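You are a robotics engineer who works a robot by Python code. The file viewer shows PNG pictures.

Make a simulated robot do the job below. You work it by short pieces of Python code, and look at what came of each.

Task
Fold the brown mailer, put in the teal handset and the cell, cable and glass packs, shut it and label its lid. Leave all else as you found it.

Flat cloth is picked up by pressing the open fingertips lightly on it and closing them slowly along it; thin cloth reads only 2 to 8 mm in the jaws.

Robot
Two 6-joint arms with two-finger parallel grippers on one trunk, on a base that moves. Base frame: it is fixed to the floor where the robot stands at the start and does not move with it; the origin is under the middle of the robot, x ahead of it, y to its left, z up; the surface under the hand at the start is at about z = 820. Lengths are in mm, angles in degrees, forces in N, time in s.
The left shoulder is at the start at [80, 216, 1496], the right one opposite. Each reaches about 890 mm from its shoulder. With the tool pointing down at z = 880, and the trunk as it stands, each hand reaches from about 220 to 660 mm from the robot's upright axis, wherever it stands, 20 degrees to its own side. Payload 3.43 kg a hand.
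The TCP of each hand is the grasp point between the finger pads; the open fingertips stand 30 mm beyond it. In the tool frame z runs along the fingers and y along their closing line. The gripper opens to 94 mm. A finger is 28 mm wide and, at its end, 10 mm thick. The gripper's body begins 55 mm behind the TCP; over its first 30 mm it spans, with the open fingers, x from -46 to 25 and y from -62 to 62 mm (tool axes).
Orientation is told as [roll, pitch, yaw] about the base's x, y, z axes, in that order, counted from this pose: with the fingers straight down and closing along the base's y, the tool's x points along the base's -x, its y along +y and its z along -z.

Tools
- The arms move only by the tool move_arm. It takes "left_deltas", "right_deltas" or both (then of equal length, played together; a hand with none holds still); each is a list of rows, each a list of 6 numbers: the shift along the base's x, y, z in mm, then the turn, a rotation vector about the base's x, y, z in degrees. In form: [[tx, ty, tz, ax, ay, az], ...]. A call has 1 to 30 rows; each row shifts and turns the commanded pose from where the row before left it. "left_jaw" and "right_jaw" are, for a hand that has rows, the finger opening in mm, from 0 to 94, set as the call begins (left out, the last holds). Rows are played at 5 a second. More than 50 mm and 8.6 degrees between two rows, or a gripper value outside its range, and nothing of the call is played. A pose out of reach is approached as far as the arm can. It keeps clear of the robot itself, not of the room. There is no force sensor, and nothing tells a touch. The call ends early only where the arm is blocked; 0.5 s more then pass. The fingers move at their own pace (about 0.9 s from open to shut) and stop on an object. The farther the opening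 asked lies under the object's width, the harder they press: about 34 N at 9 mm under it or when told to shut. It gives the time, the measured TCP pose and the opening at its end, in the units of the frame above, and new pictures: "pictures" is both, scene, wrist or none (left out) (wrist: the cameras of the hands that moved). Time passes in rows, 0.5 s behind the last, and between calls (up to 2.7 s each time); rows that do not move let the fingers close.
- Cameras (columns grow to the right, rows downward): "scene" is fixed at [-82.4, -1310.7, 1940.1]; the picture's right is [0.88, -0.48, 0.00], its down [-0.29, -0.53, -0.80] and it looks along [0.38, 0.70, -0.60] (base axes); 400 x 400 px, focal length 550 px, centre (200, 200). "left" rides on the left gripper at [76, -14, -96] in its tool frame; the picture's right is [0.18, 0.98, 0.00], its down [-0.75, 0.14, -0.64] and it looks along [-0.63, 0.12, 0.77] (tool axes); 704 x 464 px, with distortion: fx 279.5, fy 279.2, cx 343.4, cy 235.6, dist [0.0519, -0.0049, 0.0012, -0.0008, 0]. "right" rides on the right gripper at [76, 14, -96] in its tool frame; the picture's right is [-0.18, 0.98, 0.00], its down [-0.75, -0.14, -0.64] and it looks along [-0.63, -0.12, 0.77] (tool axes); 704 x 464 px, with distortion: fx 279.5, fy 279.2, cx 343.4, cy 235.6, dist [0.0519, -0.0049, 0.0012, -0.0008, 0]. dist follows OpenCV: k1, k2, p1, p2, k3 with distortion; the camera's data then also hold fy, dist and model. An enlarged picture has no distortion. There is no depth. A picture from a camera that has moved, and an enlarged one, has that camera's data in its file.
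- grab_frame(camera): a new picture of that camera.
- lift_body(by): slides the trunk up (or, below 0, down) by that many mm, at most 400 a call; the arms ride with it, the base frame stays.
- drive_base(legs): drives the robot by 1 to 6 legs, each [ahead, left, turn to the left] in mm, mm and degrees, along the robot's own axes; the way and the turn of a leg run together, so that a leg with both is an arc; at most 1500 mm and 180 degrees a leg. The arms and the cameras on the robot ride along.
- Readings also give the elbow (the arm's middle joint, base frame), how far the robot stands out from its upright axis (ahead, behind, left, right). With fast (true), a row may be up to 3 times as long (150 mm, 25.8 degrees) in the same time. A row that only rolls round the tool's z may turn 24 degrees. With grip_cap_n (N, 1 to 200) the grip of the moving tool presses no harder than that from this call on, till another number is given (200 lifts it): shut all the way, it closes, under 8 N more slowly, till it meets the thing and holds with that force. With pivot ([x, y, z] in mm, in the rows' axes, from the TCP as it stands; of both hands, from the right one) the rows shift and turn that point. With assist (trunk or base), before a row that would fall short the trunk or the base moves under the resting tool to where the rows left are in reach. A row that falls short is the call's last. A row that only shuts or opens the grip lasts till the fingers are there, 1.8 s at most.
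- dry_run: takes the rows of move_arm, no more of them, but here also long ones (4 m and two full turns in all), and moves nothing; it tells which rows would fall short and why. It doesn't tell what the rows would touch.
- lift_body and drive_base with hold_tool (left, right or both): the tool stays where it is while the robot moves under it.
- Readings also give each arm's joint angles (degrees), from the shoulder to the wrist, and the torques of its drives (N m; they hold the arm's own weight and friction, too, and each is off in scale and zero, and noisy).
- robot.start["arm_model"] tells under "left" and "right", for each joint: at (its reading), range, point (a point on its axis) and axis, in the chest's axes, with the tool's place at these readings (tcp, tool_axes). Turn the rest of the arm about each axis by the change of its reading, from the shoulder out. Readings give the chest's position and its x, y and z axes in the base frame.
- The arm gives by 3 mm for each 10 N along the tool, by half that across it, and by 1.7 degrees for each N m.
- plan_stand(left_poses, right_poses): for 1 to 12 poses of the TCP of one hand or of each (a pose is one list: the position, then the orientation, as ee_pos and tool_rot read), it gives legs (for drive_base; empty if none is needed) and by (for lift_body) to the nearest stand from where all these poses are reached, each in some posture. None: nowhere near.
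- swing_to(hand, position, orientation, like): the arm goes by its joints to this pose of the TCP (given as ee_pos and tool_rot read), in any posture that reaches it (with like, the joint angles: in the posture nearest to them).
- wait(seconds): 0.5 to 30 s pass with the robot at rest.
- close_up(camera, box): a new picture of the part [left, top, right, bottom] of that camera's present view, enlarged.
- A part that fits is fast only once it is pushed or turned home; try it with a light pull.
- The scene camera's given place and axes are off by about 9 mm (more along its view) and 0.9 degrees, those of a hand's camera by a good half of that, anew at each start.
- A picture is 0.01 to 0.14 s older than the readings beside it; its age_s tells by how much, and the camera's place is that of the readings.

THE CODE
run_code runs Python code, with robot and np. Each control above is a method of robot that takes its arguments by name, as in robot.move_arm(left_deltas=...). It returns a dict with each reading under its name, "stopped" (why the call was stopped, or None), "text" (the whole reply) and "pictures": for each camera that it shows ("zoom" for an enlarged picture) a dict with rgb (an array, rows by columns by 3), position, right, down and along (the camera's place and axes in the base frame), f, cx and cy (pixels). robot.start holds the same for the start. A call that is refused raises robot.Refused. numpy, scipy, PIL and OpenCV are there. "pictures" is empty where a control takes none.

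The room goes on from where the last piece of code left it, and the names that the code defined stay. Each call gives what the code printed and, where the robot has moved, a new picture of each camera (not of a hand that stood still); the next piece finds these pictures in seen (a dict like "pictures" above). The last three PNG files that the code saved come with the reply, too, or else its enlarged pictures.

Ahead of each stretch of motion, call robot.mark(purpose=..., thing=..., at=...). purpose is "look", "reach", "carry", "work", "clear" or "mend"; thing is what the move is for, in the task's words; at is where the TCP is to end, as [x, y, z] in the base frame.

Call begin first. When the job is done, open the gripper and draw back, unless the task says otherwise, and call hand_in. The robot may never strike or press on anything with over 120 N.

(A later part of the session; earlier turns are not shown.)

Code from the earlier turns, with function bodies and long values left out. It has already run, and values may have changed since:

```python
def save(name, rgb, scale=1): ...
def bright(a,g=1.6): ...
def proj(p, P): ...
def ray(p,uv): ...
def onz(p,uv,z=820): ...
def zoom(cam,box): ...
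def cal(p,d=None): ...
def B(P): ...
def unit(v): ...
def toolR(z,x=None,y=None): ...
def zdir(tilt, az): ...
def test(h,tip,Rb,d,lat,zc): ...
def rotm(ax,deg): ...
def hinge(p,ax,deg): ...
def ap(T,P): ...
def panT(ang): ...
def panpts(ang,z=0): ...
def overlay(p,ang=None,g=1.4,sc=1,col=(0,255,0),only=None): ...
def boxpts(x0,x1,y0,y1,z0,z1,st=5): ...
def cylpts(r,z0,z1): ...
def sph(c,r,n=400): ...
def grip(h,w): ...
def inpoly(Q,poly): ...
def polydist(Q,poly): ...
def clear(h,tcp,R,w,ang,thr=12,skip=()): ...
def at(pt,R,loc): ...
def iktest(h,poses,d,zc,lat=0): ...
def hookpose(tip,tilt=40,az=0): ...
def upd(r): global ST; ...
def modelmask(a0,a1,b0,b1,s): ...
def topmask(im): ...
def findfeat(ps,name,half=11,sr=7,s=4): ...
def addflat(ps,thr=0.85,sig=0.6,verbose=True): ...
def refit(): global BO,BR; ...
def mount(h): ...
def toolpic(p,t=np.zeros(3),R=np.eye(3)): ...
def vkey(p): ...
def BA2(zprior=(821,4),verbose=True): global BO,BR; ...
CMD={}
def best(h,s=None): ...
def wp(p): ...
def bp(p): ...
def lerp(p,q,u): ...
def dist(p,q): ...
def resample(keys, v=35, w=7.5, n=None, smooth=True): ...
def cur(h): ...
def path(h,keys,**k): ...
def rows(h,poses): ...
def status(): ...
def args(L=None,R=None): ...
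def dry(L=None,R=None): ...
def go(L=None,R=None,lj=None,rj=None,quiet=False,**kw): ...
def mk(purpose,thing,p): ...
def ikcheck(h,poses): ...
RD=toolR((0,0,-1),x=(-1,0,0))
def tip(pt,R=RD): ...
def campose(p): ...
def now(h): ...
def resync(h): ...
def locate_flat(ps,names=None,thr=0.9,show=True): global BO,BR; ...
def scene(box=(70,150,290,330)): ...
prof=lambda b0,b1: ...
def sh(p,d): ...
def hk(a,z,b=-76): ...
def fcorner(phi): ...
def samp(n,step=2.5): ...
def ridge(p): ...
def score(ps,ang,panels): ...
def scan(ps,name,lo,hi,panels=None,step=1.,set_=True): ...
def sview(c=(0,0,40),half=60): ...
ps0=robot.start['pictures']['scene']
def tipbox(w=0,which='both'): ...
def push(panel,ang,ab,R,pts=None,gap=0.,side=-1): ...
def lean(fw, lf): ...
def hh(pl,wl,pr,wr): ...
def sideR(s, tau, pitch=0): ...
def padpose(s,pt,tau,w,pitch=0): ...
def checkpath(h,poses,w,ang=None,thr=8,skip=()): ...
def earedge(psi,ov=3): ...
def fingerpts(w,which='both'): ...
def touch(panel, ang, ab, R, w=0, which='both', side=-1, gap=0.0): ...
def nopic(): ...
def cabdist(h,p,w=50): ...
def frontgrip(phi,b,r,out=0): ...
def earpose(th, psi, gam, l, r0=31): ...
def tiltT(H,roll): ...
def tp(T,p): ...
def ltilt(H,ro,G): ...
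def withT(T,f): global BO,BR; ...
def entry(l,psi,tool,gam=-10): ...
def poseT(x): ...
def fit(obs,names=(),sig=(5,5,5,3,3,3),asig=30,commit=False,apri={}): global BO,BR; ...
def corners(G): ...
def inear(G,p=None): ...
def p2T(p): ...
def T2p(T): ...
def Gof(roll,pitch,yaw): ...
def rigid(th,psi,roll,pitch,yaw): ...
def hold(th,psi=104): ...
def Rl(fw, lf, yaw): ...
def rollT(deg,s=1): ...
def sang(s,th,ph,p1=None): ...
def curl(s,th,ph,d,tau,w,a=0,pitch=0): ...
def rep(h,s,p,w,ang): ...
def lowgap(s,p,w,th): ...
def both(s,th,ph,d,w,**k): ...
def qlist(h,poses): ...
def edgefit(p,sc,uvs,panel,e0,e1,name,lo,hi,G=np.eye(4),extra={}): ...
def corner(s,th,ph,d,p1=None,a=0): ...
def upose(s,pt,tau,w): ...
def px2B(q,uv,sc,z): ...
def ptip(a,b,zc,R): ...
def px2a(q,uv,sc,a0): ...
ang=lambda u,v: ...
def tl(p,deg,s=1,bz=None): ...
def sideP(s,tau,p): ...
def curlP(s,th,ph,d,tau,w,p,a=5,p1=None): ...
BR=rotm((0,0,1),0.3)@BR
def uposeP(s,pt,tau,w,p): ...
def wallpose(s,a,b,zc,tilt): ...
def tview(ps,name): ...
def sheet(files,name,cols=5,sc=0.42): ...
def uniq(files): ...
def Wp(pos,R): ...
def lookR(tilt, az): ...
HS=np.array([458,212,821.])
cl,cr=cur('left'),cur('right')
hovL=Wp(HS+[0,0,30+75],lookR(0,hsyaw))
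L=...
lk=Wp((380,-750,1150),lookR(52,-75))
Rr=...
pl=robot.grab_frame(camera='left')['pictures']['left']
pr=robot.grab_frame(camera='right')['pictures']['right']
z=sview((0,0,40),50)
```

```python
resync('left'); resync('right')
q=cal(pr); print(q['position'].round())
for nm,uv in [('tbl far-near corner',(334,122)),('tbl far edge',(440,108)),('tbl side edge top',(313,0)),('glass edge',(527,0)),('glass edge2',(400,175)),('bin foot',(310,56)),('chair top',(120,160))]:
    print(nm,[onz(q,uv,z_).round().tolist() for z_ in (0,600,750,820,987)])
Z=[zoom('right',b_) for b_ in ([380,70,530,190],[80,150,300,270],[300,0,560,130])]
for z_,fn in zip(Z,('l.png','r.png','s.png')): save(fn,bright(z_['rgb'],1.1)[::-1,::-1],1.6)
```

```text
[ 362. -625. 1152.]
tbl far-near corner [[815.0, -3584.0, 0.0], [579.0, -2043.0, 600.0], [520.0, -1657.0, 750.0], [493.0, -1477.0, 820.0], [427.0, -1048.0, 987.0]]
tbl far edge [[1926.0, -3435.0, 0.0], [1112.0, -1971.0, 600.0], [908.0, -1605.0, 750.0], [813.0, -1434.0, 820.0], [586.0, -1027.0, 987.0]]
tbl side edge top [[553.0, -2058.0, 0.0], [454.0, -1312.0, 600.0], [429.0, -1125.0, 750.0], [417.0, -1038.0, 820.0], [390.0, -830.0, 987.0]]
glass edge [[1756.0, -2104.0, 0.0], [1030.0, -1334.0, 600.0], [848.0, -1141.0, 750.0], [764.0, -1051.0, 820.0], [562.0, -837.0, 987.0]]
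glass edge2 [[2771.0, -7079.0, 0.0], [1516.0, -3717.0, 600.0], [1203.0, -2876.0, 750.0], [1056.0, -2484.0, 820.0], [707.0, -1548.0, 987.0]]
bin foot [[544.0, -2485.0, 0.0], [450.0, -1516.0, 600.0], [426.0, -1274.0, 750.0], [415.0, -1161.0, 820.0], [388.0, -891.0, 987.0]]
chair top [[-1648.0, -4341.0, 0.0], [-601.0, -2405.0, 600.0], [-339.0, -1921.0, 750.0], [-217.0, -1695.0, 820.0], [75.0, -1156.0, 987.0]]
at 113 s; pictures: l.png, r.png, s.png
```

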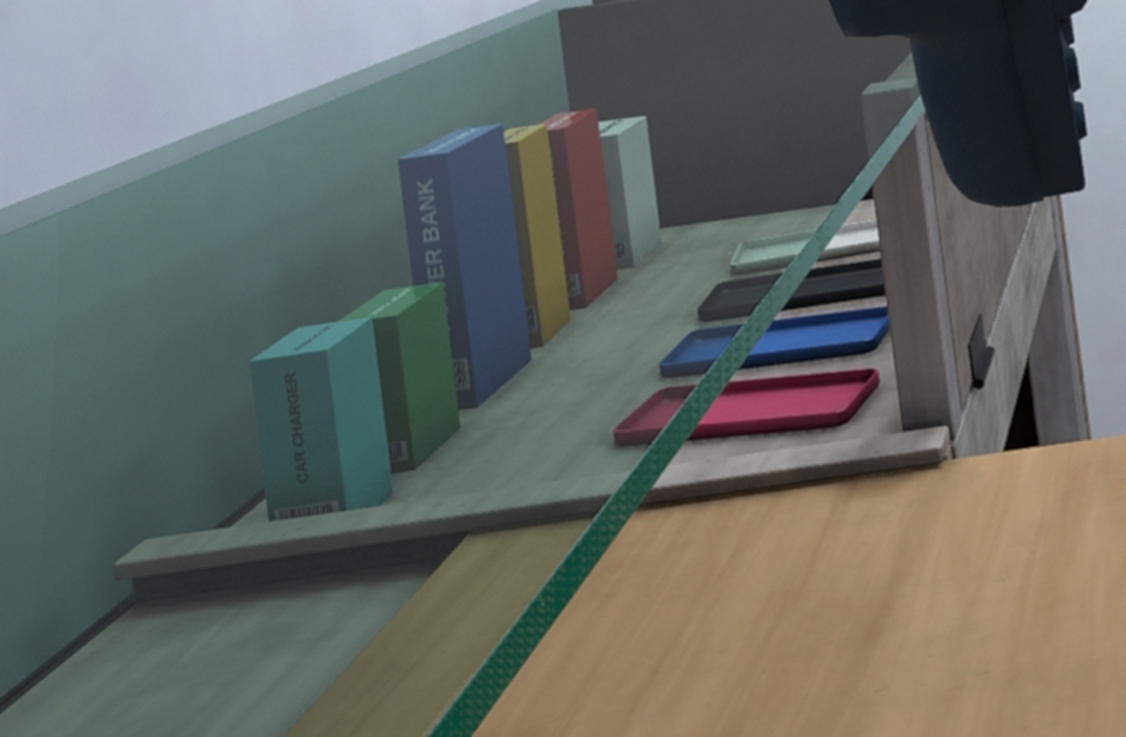

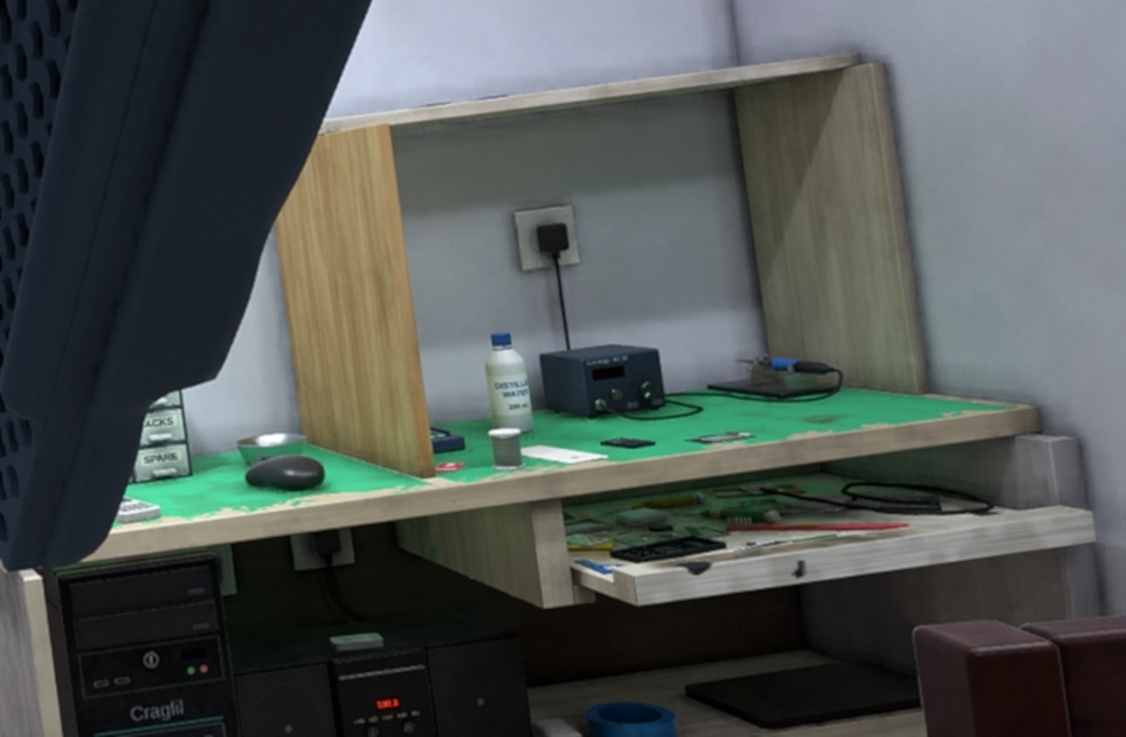

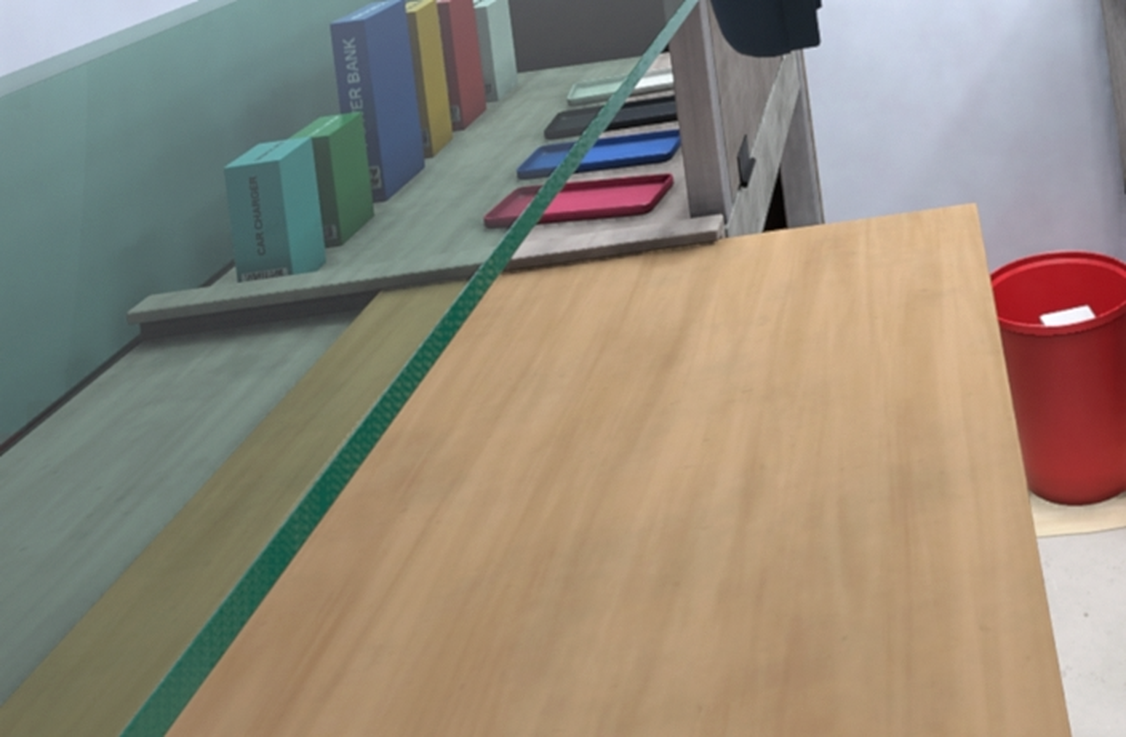

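```python
z_=zoom('right',[255,178,310,214]); z_['cam']='right'; save('l.png',bright(z_['rgb'],1.1)[::-1,::-1],1.8)
z2_=zoom('right',[0,150,130,464]); save('r.png',bright(z2_['rgb'],1.1)[::-1,::-1],1.6)
for nm,uv in [('pack',(274,192)),('desk front left',(308,185)),('desk front right',(100,200)),('desk foot',(272,42))]:
    print(nm,[onz(q,uv,zz).round().tolist() for zz in (0,700,750,800,850)])
```

```text
pack [[-251.0, -7664.0, 0.0], [122.0, -3386.0, 700.0], [148.0, -3080.0, 750.0], [175.0, -2775.0, 800.0], [202.0, -2469.0, 850.0]]
desk front left [[574.0, -7160.0, 0.0], [445.0, -3188.0, 700.0], [436.0, -2905.0, 750.0], [427.0, -2621.0, 800.0], [418.0, -2337.0, 850.0]]
desk front right [[-3345.0, -6681.0, 0.0], [-1092.0, -3000.0, 700.0], [-931.0, -2737.0, 750.0], [-770.0, -2474.0, 800.0], [-609.0, -2212.0, 850.0]]
desk foot [[320.0, -2347.0, 0.0], [346.0, -1300.0, 700.0], [348.0, -1226.0, 750.0], [349.0, -1151.0, 800.0], [351.0, -1076.0, 850.0]]
at 113 s; pictures: l.png, r.png
```

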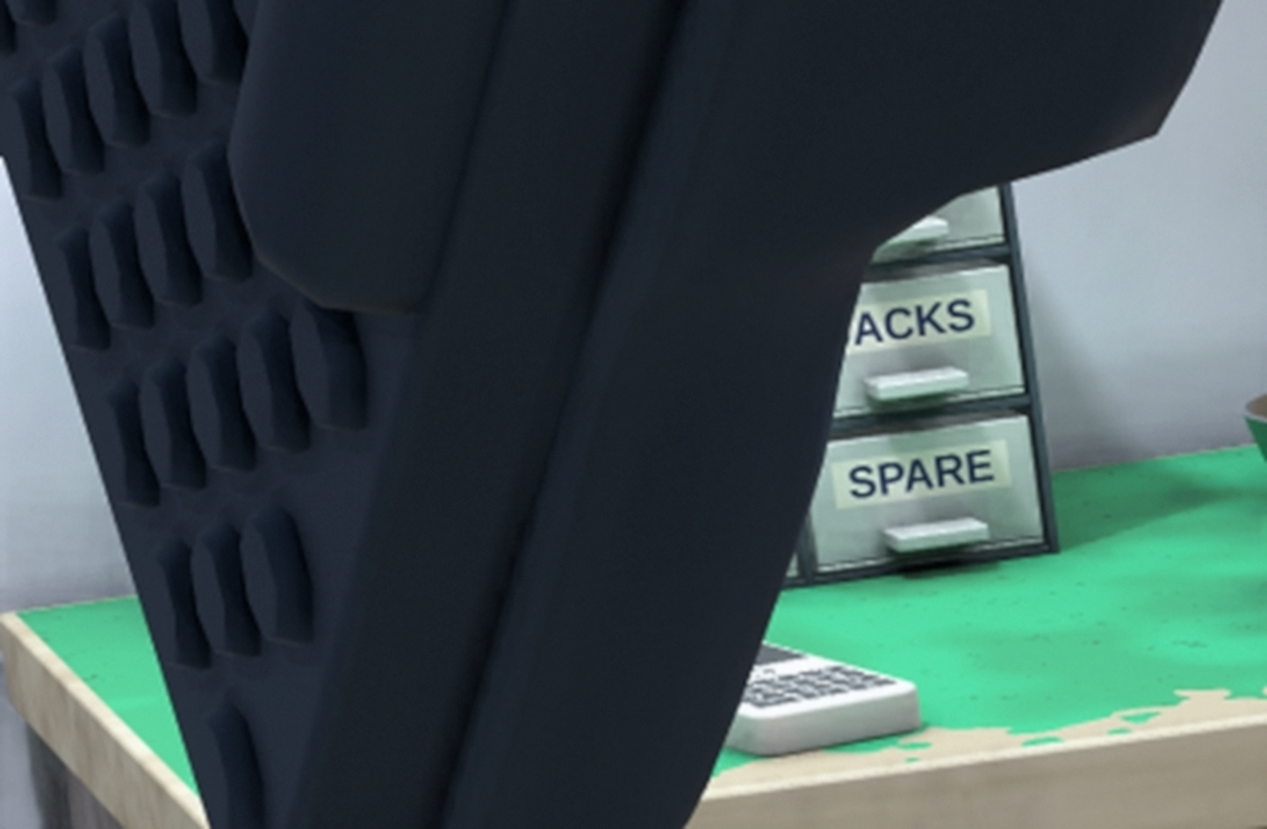

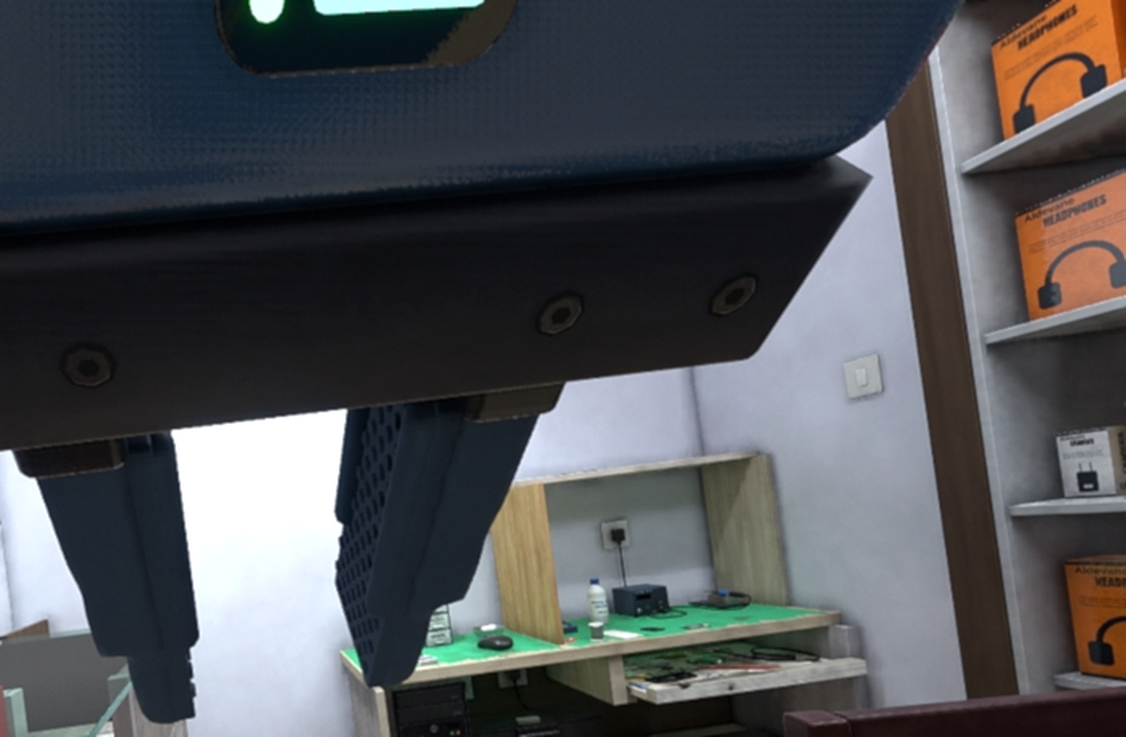

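```python
zh=zoom('left',[200,0,520,215]); zh['cam']='left'; save('l.png',bright(zh['rgb'],1.3),1.7)
u=proj(cal(ps0),HS)[0]; zs=zoom('scene',[int(u[0]-24),int(u[1]-24),int(u[0]+24),int(u[1]+24)]); zs['cam']='scene'; save('s.png',bright(zs['rgb'],1.4),2.2)
zb=zoom('left',[0,280,120,440]); save('r.png',bright(zb['rgb'],1.3)[::-1,::-1],1.4)
```

```text
at 113 s; pictures: l.png, s.png, r.png
```

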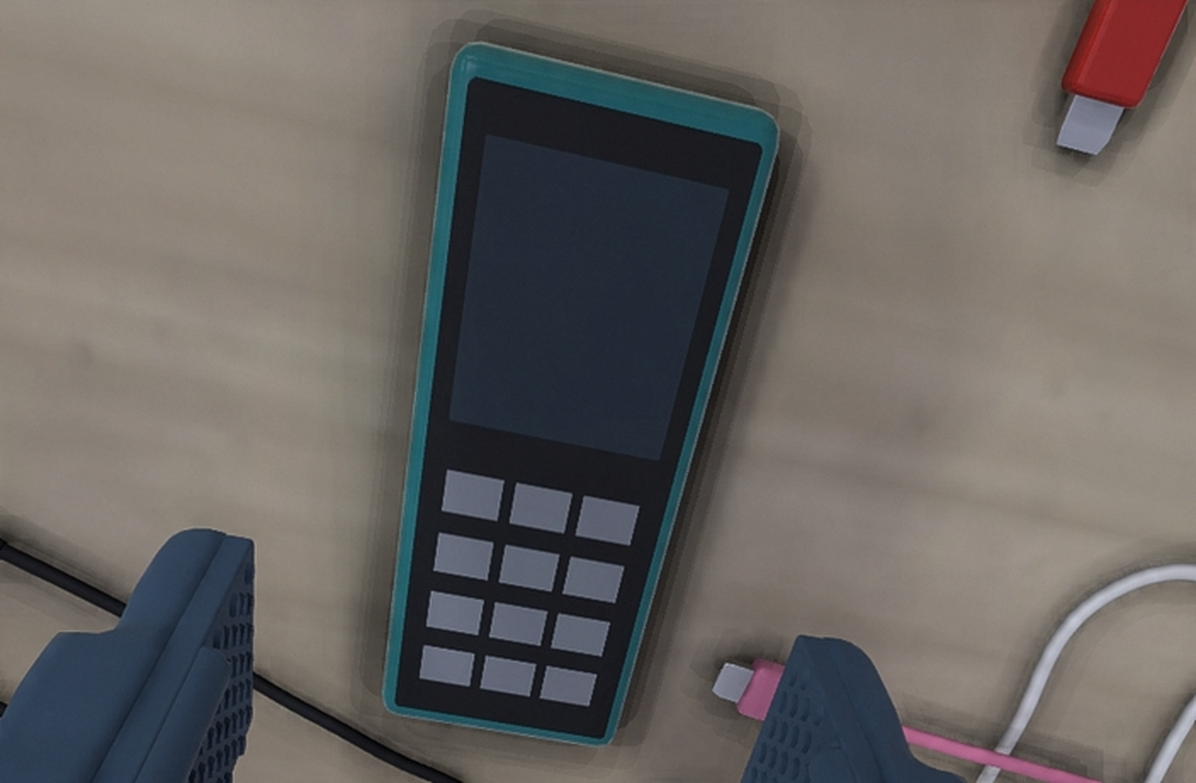

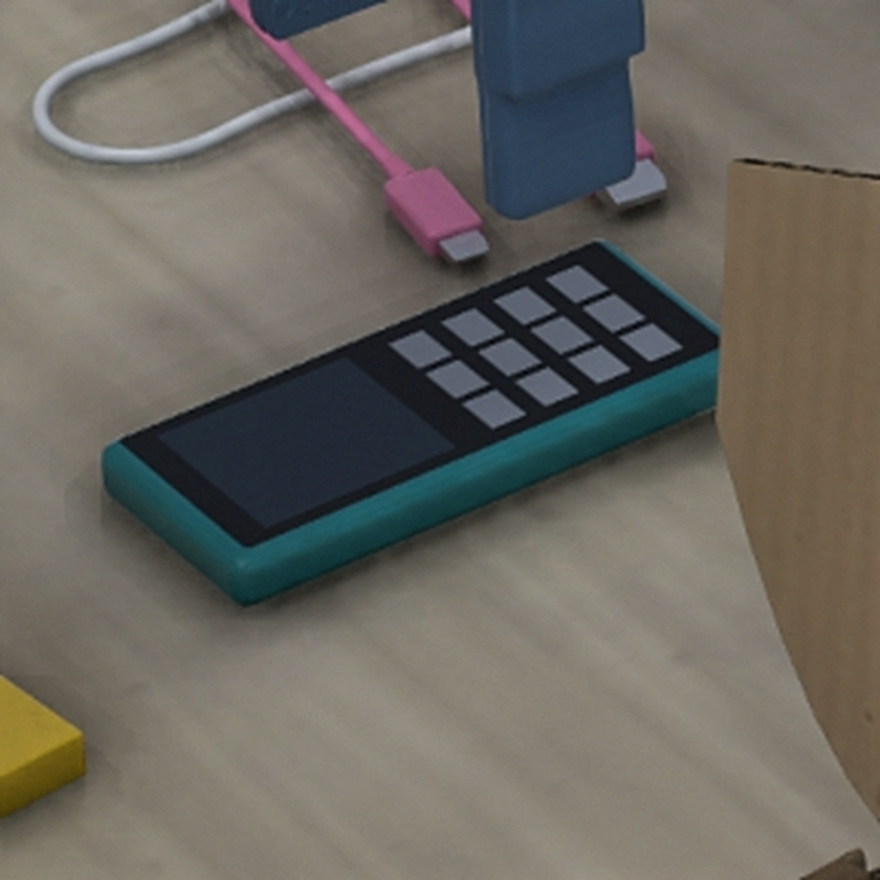

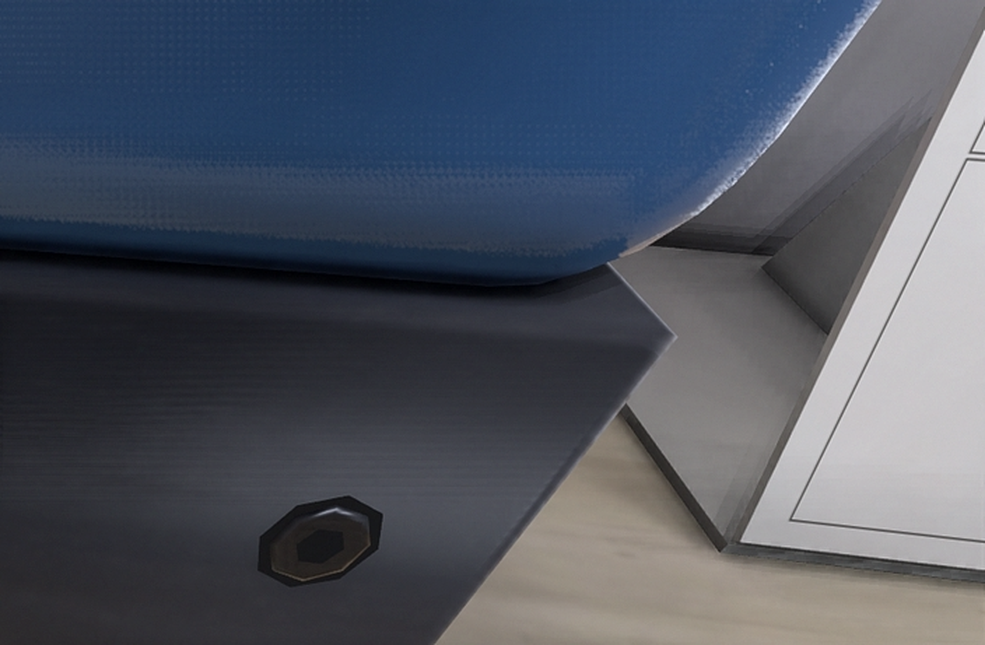

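```python
def rayW(p,uv,sc):
    q=cal(p); d=np.array(ray(q,(np.array(uv,float)+.5)/sc-.5)).reshape(-1)[-3:]; return np.array(q['position'],float),unit(d)
def tri(*o):
    A=np.zeros((3,3)); b_=np.zeros(3); rs=[rayW(*x) for x in o]
    for o_,d in rs: M=np.eye(3)-np.outer(d,d); A+=M; b_+=M@o_
    X=np.linalg.solve(A,b_); return X,max(np.linalg.norm(np.cross(X-o_,d)) for o_,d in rs)
def onZ(p,uv,sc,z):
    o_,d=rayW(p,uv,sc); return o_+(z-o_[2])/d[2]*d
for u1,u2 in [((729,189),(159,437)),((487,135),(264,526)),((449,420),(455,447)),((661,460),(350,357))]:
    X,e=tri((zh,u1,1.7),(zs,u2,2.2)); print(X.round(1),round(e,1))
for zt in (834,836):
    C=np.array([onZ(zh,u,1.7,zt) for u in [(470,77),(763,143),(604,737),(396,707)]]); ax=(C[2]+C[3]-C[0]-C[1])/2
    print(zt,C.mean(0).round(1),'len',np.linalg.norm(ax).round(1),'wid',np.linalg.norm((C[1]+C[2]-C[0]-C[3])/2).round(1),'yaw',np.degrees(np.arctan2(ax[1],ax[0])).round(1))
print('outer',onZ(zh,(420,380),1.7,830).round(1),onZ(zh,(706,400),1.7,830).round(1),'pink tip',onZ(zh,(715,680),1.7,825).round(1))
print(CMD['left'][0].round(1))
```

```text
[403.7 225.6 832.6] 0.4
[410.6 188.  833.3] 0.7
[452.4 195.7 833.3] 0.6
[445.6 233.7 832.8] 0.0
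834 [454.4 215.4 834. ] len 108.3 wid 44.9 yaw 10.8
836 [453.7 215.1 836. ] len 107.2 wid 44.5 yaw 10.8
outer [449.5 188.8 830. ] [433.9 237.2 830. ] pink tip [485.7 266.6 825. ]
[462.7 213.6 929.3]
at 113 s; pictures: none, as the robot has not moved
```

```python
gH=Wp((454.5,215.5,853.5),lookR(0,10.8))
L=resample([cur('left'),sh(gH,(0,0,25)),gH],v=22)
lk2=Wp((420,-760,1110),lookR(20,-72)); Rr=path('right',[lk2],v=40,w=8.3)
print(len(L),len(Rr),min(cabdist('right',p,34) for p in Rr)); ikcheck('right',Rr)
mk('reach','teal handset',gH)
r=go(L=L,R=Rr)
pr=robot.grab_frame(camera='right')['pictures']['right']; pr['cam']='right'
save('r.png',bright(pr['rgb'],1.2)[::-1,::-1],1.9)
zs=zoom('scene',[int(u[0]-24),int(u[1]-24),int(u[0]+24),int(u[1]+24)]); zs['cam']='scene'; save('s.png',bright(zs['rgb'],1.4),1.5)
```

```text
4 4 138.5
right 4 rows; least margin (np.float64(0.9), 3, array([  50.,   21.,  111.,  -10., -114.,   23.])) max joint step 7.5 end [  50.   21.  111.  -10. -114.   23.]
left cmd [150.7 339.2  30.9] err [ 0.4 -0.4  1. ] fk err [ 0.2 -1.1  1.8] rot [-0.1 -0.1 -0. ] jaw 70.2 q [ 17.  16.  72.   0. -89. -13.] tq [-0.25 15.24  5.93  0.07  0.06 -0.07]
right cmd [-148.7 -589.8  287.4] err [ 2.  -0.5 -0.6] fk err [ 1.  -1.4 -0.7] rot [0.1 0.  0.1] jaw 34.1 q [  50.   22.  110.  -10. -114.   23.] tq [-0.23 14.43  5.36 -0.25  0.37 -0.1 ]
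t 114.6 chest [-15.1, -194.5, 1440.8] stopped None
at 115 s; pictures: scene, right, left, r.png, s.png
```

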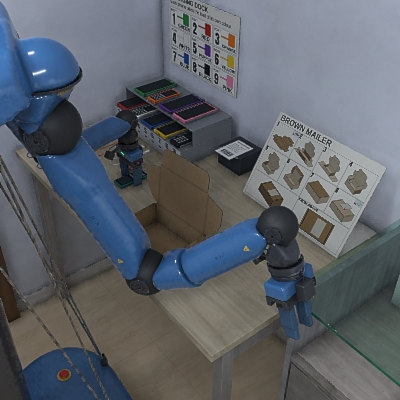

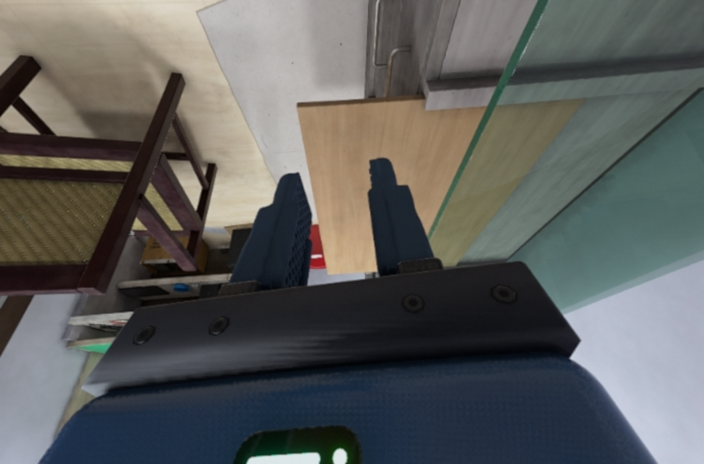

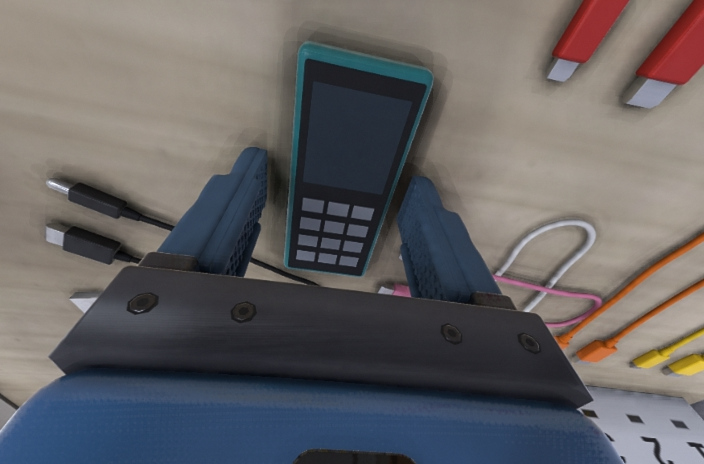

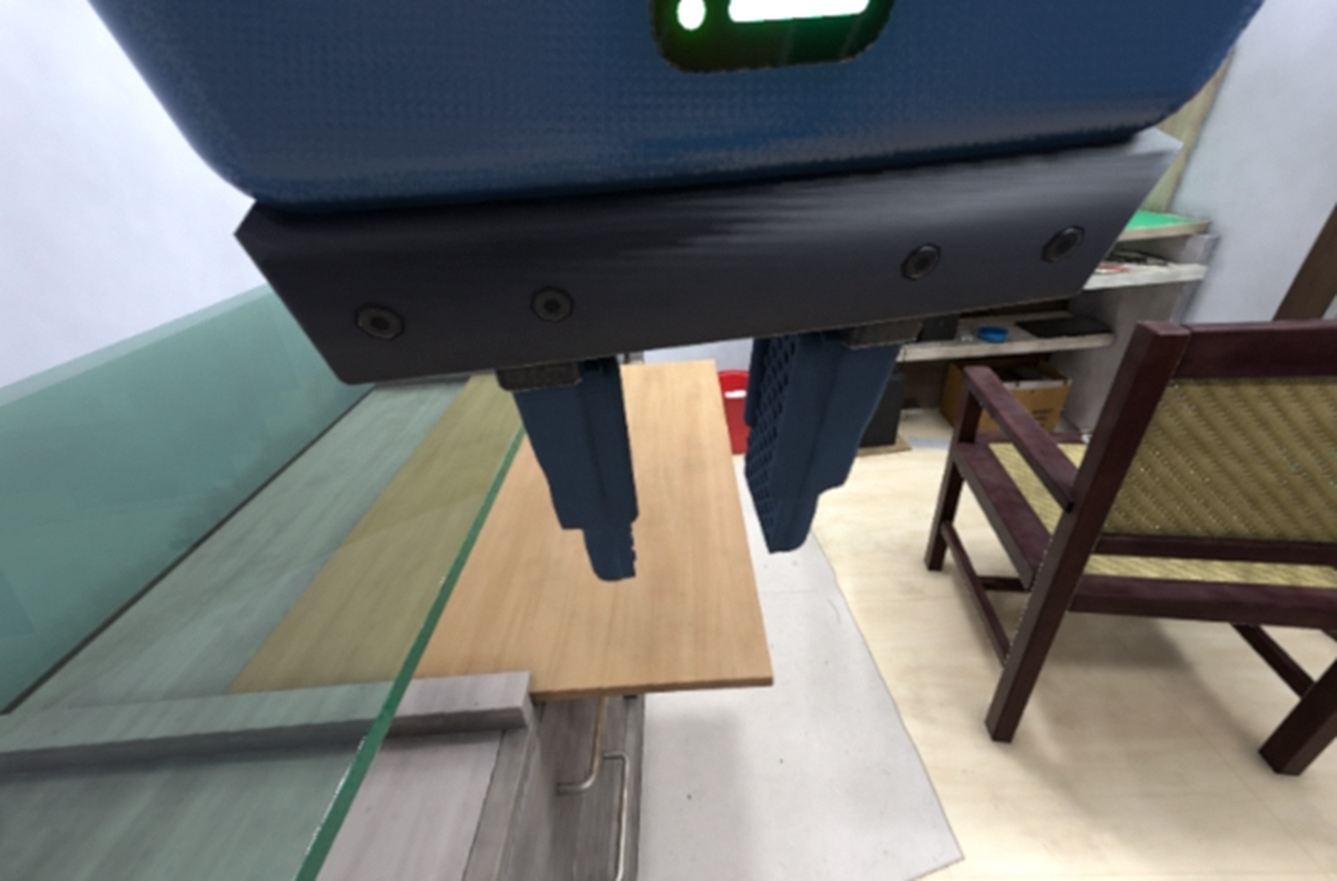

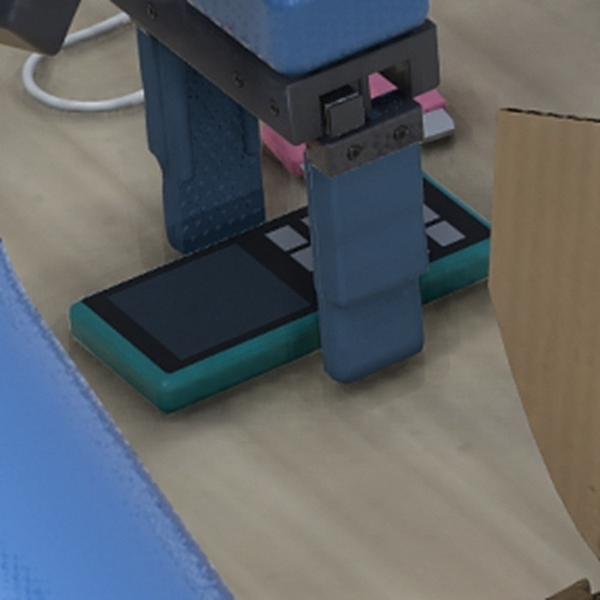

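```python
obs=[(z,2.5,(575,932),'oR',(-73,-113.3,-2)),(z,2.5,(941,694),'oR',(73,-113.3,-2)),(z,2.5,(64,377),'oL',(-73,181.5,-2)),(z,2.5,(438,175),'oL',(73,181.5,-2)),(z,2.5,(62,393),'F',(-139.7,110.3)),(z,2.5,(88,549),'F',(-71.5,110.3,-2)),(z,2.5,(462,177),'K',(139.7,110.3)),(z,2.5,(977,86),'lid',(279.5,-102.3))]
G=fit(obs,['F','K','lid'],sig=(8,8,.7,.3,.3,2),commit=True)
c=cur('left'); g2=sh(c,(0,0,-1.5))
pH=(np.array([4,52,30+3.2+0.5]),RD)
Lc=resample([g2,sh(g2,(-10,0,45)),(np.array([70,290,115.]),lerp(g2,pH,.5)[1]),(np.array([8,190,120.]),RD),(np.array([4,75,120.]),RD),(np.array([4,52,85.]),RD)],v=42)+resample([(np.array([4,52,85.]),RD),sh(pH,(0,0,10)),pH],v=22)
checkpath('left',Lc,52,thr=20); ikcheck('left',Lc)
for pos,tilt,az in [((150,-860,1080),50,-150),((100,-830,1060),50,-160),((60,-880,1080),52,-165),((0,-850,1050),52,-170)]:
    lk3=Wp(pos,lookR(tilt,az)); Rr=path('right',[Wp((330,-820,1090),lookR(38,-100)),lk3],v=40,w=8.4); ikcheck('right',Rr)
```

```text
pose [-2.8 -1.7 -0.2 -0.1  0.2 -0. ] {'F': 85.1, 'K': 83.7, 'lid': -0.1} res [0.9 0.6 0.2 0.2 1.2 2.1 1.3 0.2]
left near: {'f+/oL': (15.5, 8), 'f+/sL': (12.9, 11), 'f+/iL': (12.9, 10), 'f+/eFL': (17.4, 11), 'f+/eKL': (17.3, 11), 'f-/table': (5.7, 12), 'f+/table': (5.7, 12), 'body/sL': (19.6, 12), 'body/iL': (19.6, 12)}
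left 13 rows; least margin (np.float64(5.6), 6, array([ -12.,   -4.,  113.,    0., -109.,   21.])) max joint step 10.0 end [-27.   3.  90.   0. -93.  36.]
right 11 rows; least margin (np.float64(4.3), 0, array([  51.,   19.,  112.,  -15., -111.,   26.])) max joint step 4.6 end [  69.   15.  102.  -52. -105.   67.]
right 12 rows; least margin (np.float64(4.4), 0, array([  51.,   19.,  112.,  -15., -111.,   26.])) max joint step 4.7 end [  74.   11.  104.  -53. -108.   72.]
right 12 rows; least margin (np.float64(4.6), 0, array([  51.,   19.,  113.,  -15., -110.,   26.])) max joint step 4.9 end [  81.   19.   95.  -55. -105.   71.]
right 13 rows; least margin (np.float64(4.4), 0, array([  51.,   19.,  112.,  -15., -111.,   26.])) max joint step 4.8 end [  87.   13.   98.  -54. -102.   73.]
at 115 s; pictures: none, as the robot has not moved
```

```python
pH=(np.array([4,52,31.8]),RD)
Lc=resample([g2,sh(g2,(-10,0,45)),(np.array([70,290,115.]),lerp(g2,pH,.5)[1]),(np.array([8,190,120.]),RD),(np.array([4,75,120.]),RD),(np.array([4,52,85.]),RD)],v=42)+resample([(np.array([4,52,85.]),RD),sh(pH,(0,0,10)),pH],v=22)
lk3=Wp((80,-850,1070),lookR(52,-165)); Rr=path('right',[Wp((330,-820,1090),lookR(38,-100)),lk3],n=15)
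mk('carry','teal handset',pH)
r=go(L=[g2,g2,g2]+Lc,R=Rr,lj=44)
pr=robot.grab_frame(camera='right')['pictures']['right']; pr['cam']='right'
save('r.png',bright(pr['rgb'],1.2)[::-1,::-1],1.9)
```

```text
left cmd [ 4.  52.  31.8] err [-2.1 -0.3  0.6] fk err [-2.5  1.   1. ] rot [ 0.2 -0.2 -0.1] jaw 51.1 q [-28.   2.  91.  -0. -93.  37.] tq [-0.71 10.98  5.36  0.22  0.2  -0.11]
right cmd [-497.4 -582.2  247.4] err [ 2.5 -0.2 -0.8] fk err [ 2.1  0.9 -1. ] rot [ 0.2 -0.1 -0.2] jaw 34.1 q [  77.   15.   99.  -56. -108.   73.] tq [-0.45 12.79  6.21 -0.91  0.33 -0.08]
t 118.3 chest [-15.1, -193.2, 1440.4] stopped None
at 118 s; pictures: scene, right, left, r.png
```

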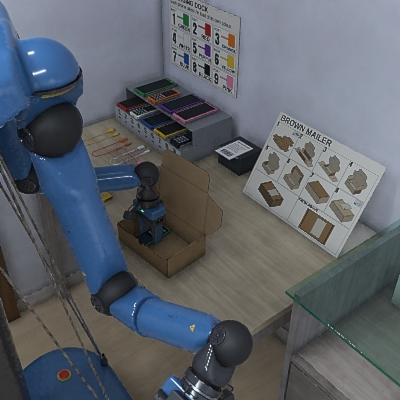

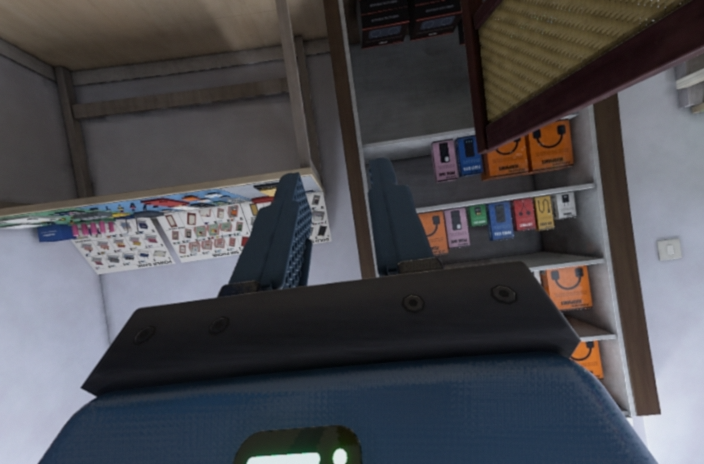

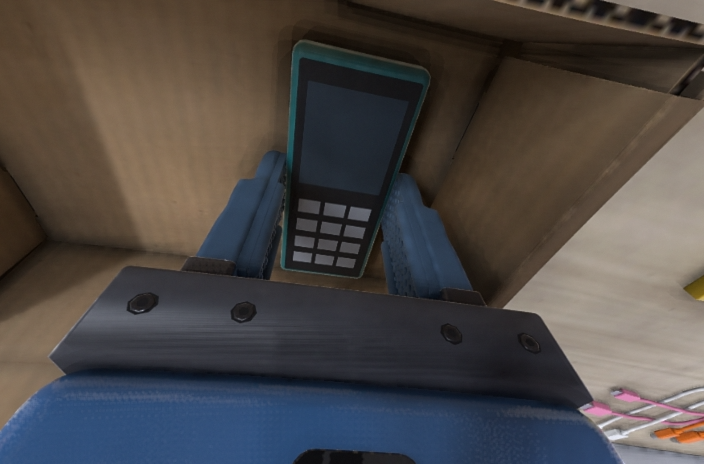

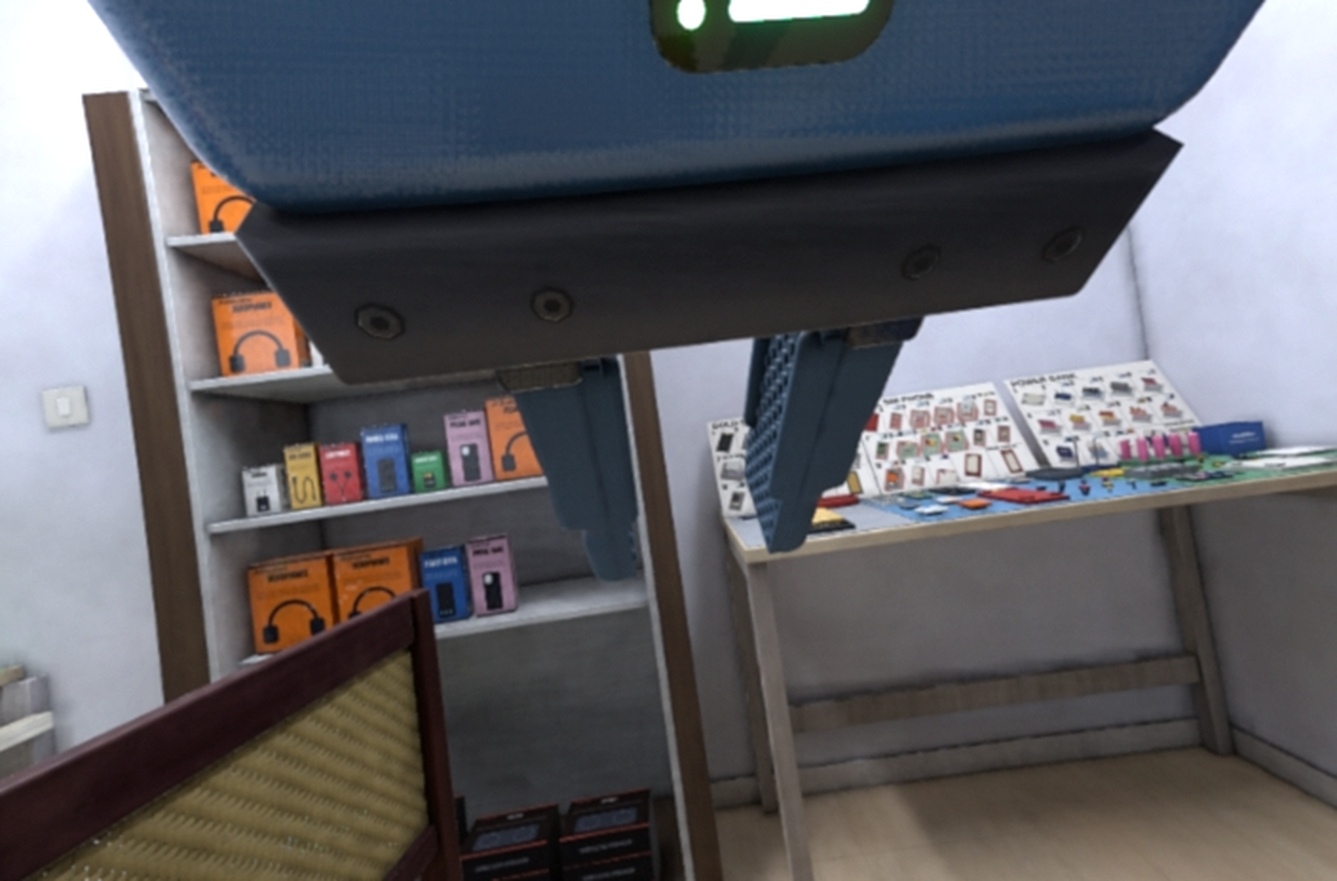

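```python
prB=pr
ZB=[zoom('right',b_) for b_ in ([0,185,130,265],[110,175,240,255],[215,160,335,235])]
for z_,fn in zip(ZB,('l.png','r.png','s.png')): z_['cam']='right'; save(fn,bright(z_['rgb'],1.3)[::-1,::-1],2)
```

```text
at 118 s; pictures: l.png, r.png, s.png
```

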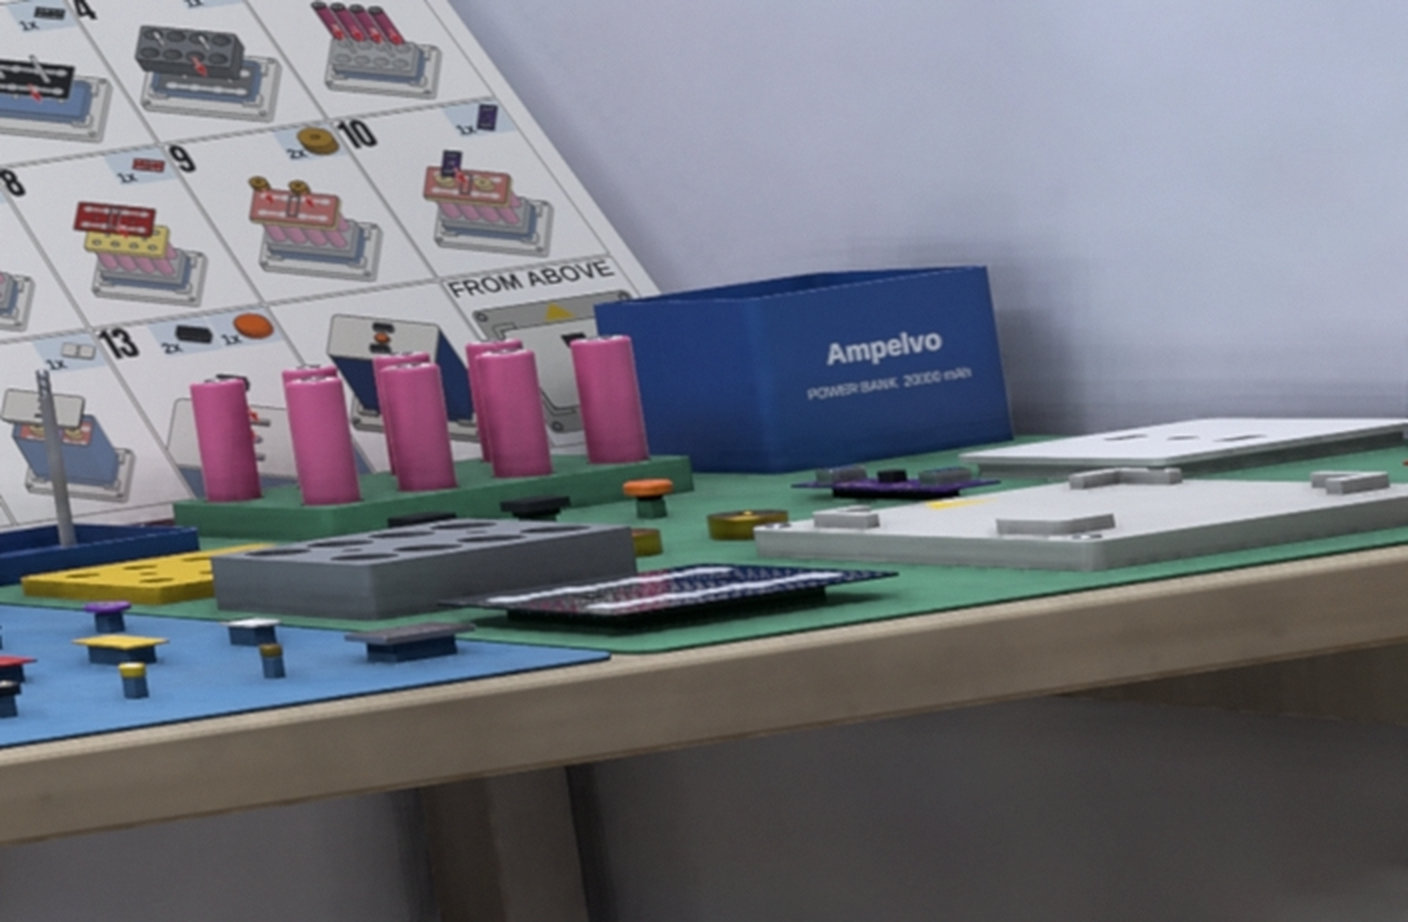

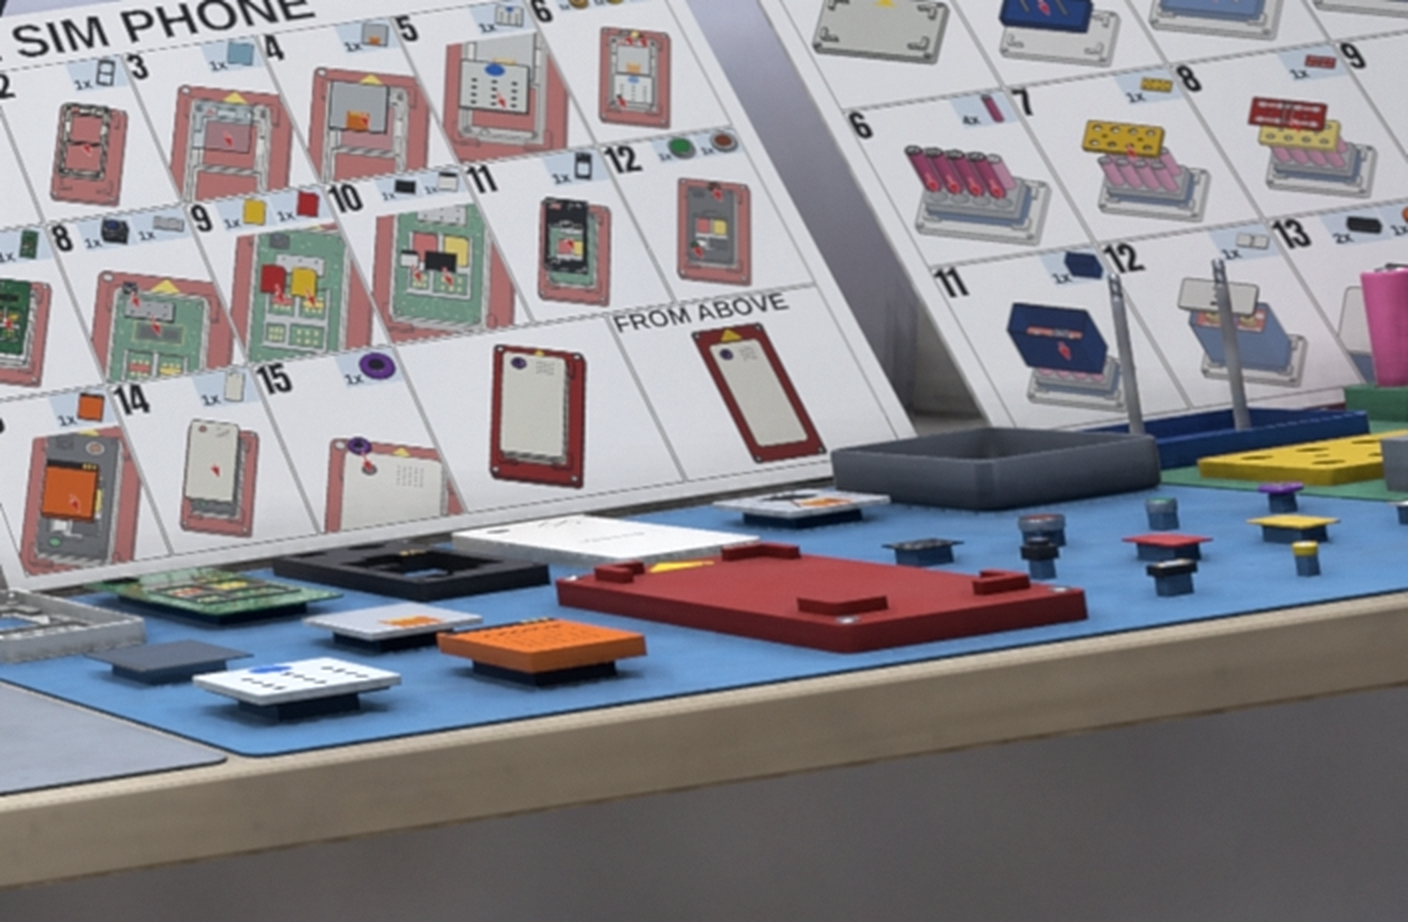

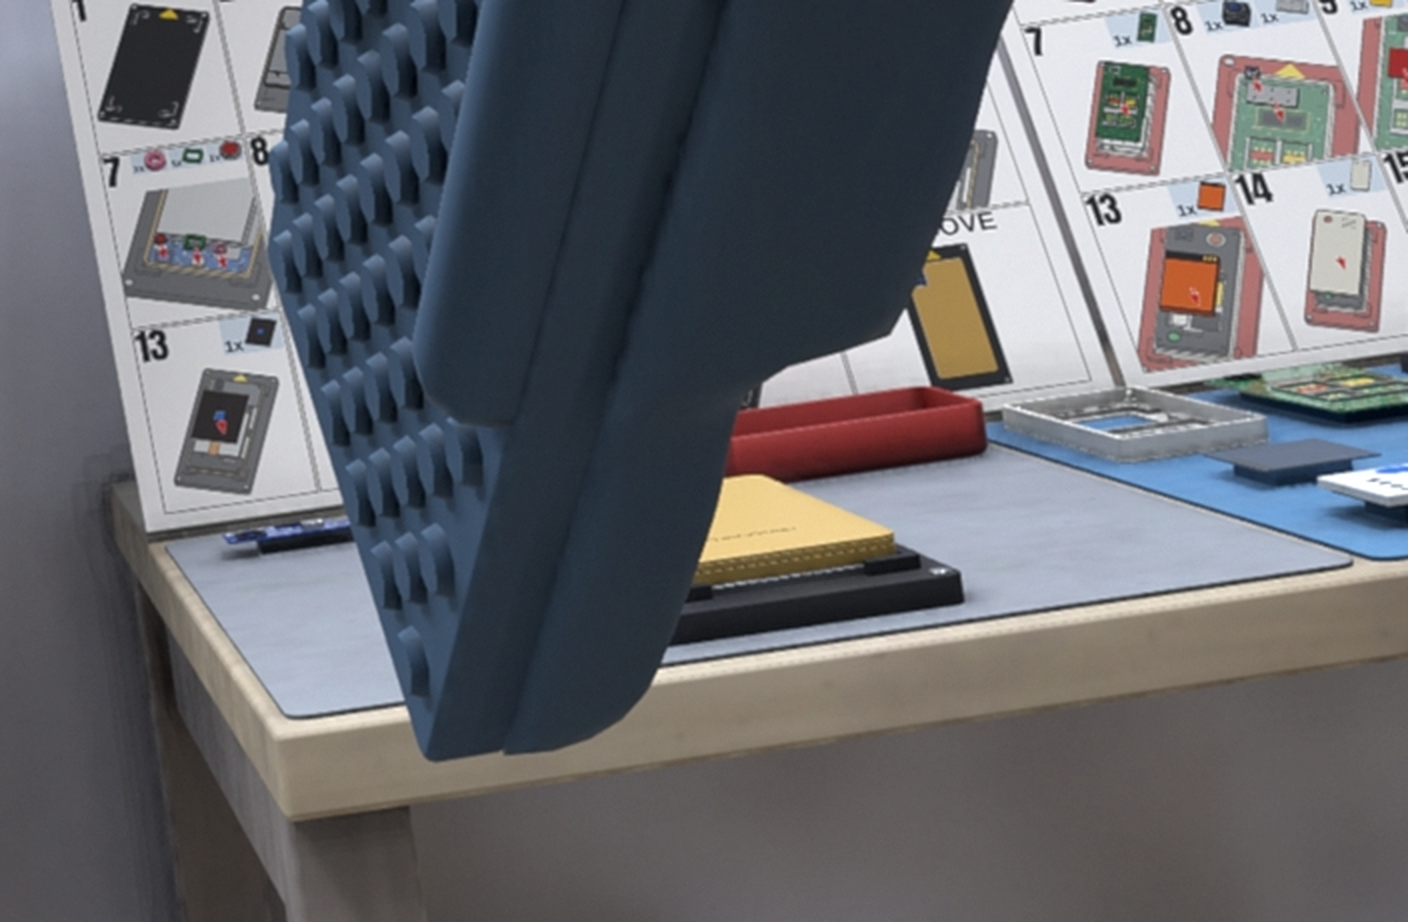

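```python
ZS=[zoom('right',b_) for b_ in ([470,180,590,258],[400,115,590,240],[500,240,660,420])]
for z_,fn in zip(ZS,('l.png','r.png','s.png')): z_['cam']='right'; save(fn,bright(z_['rgb'],1.3)[::-1,::-1],1.8)
```

```text
at 118 s; pictures: l.png, r.png, s.png
```

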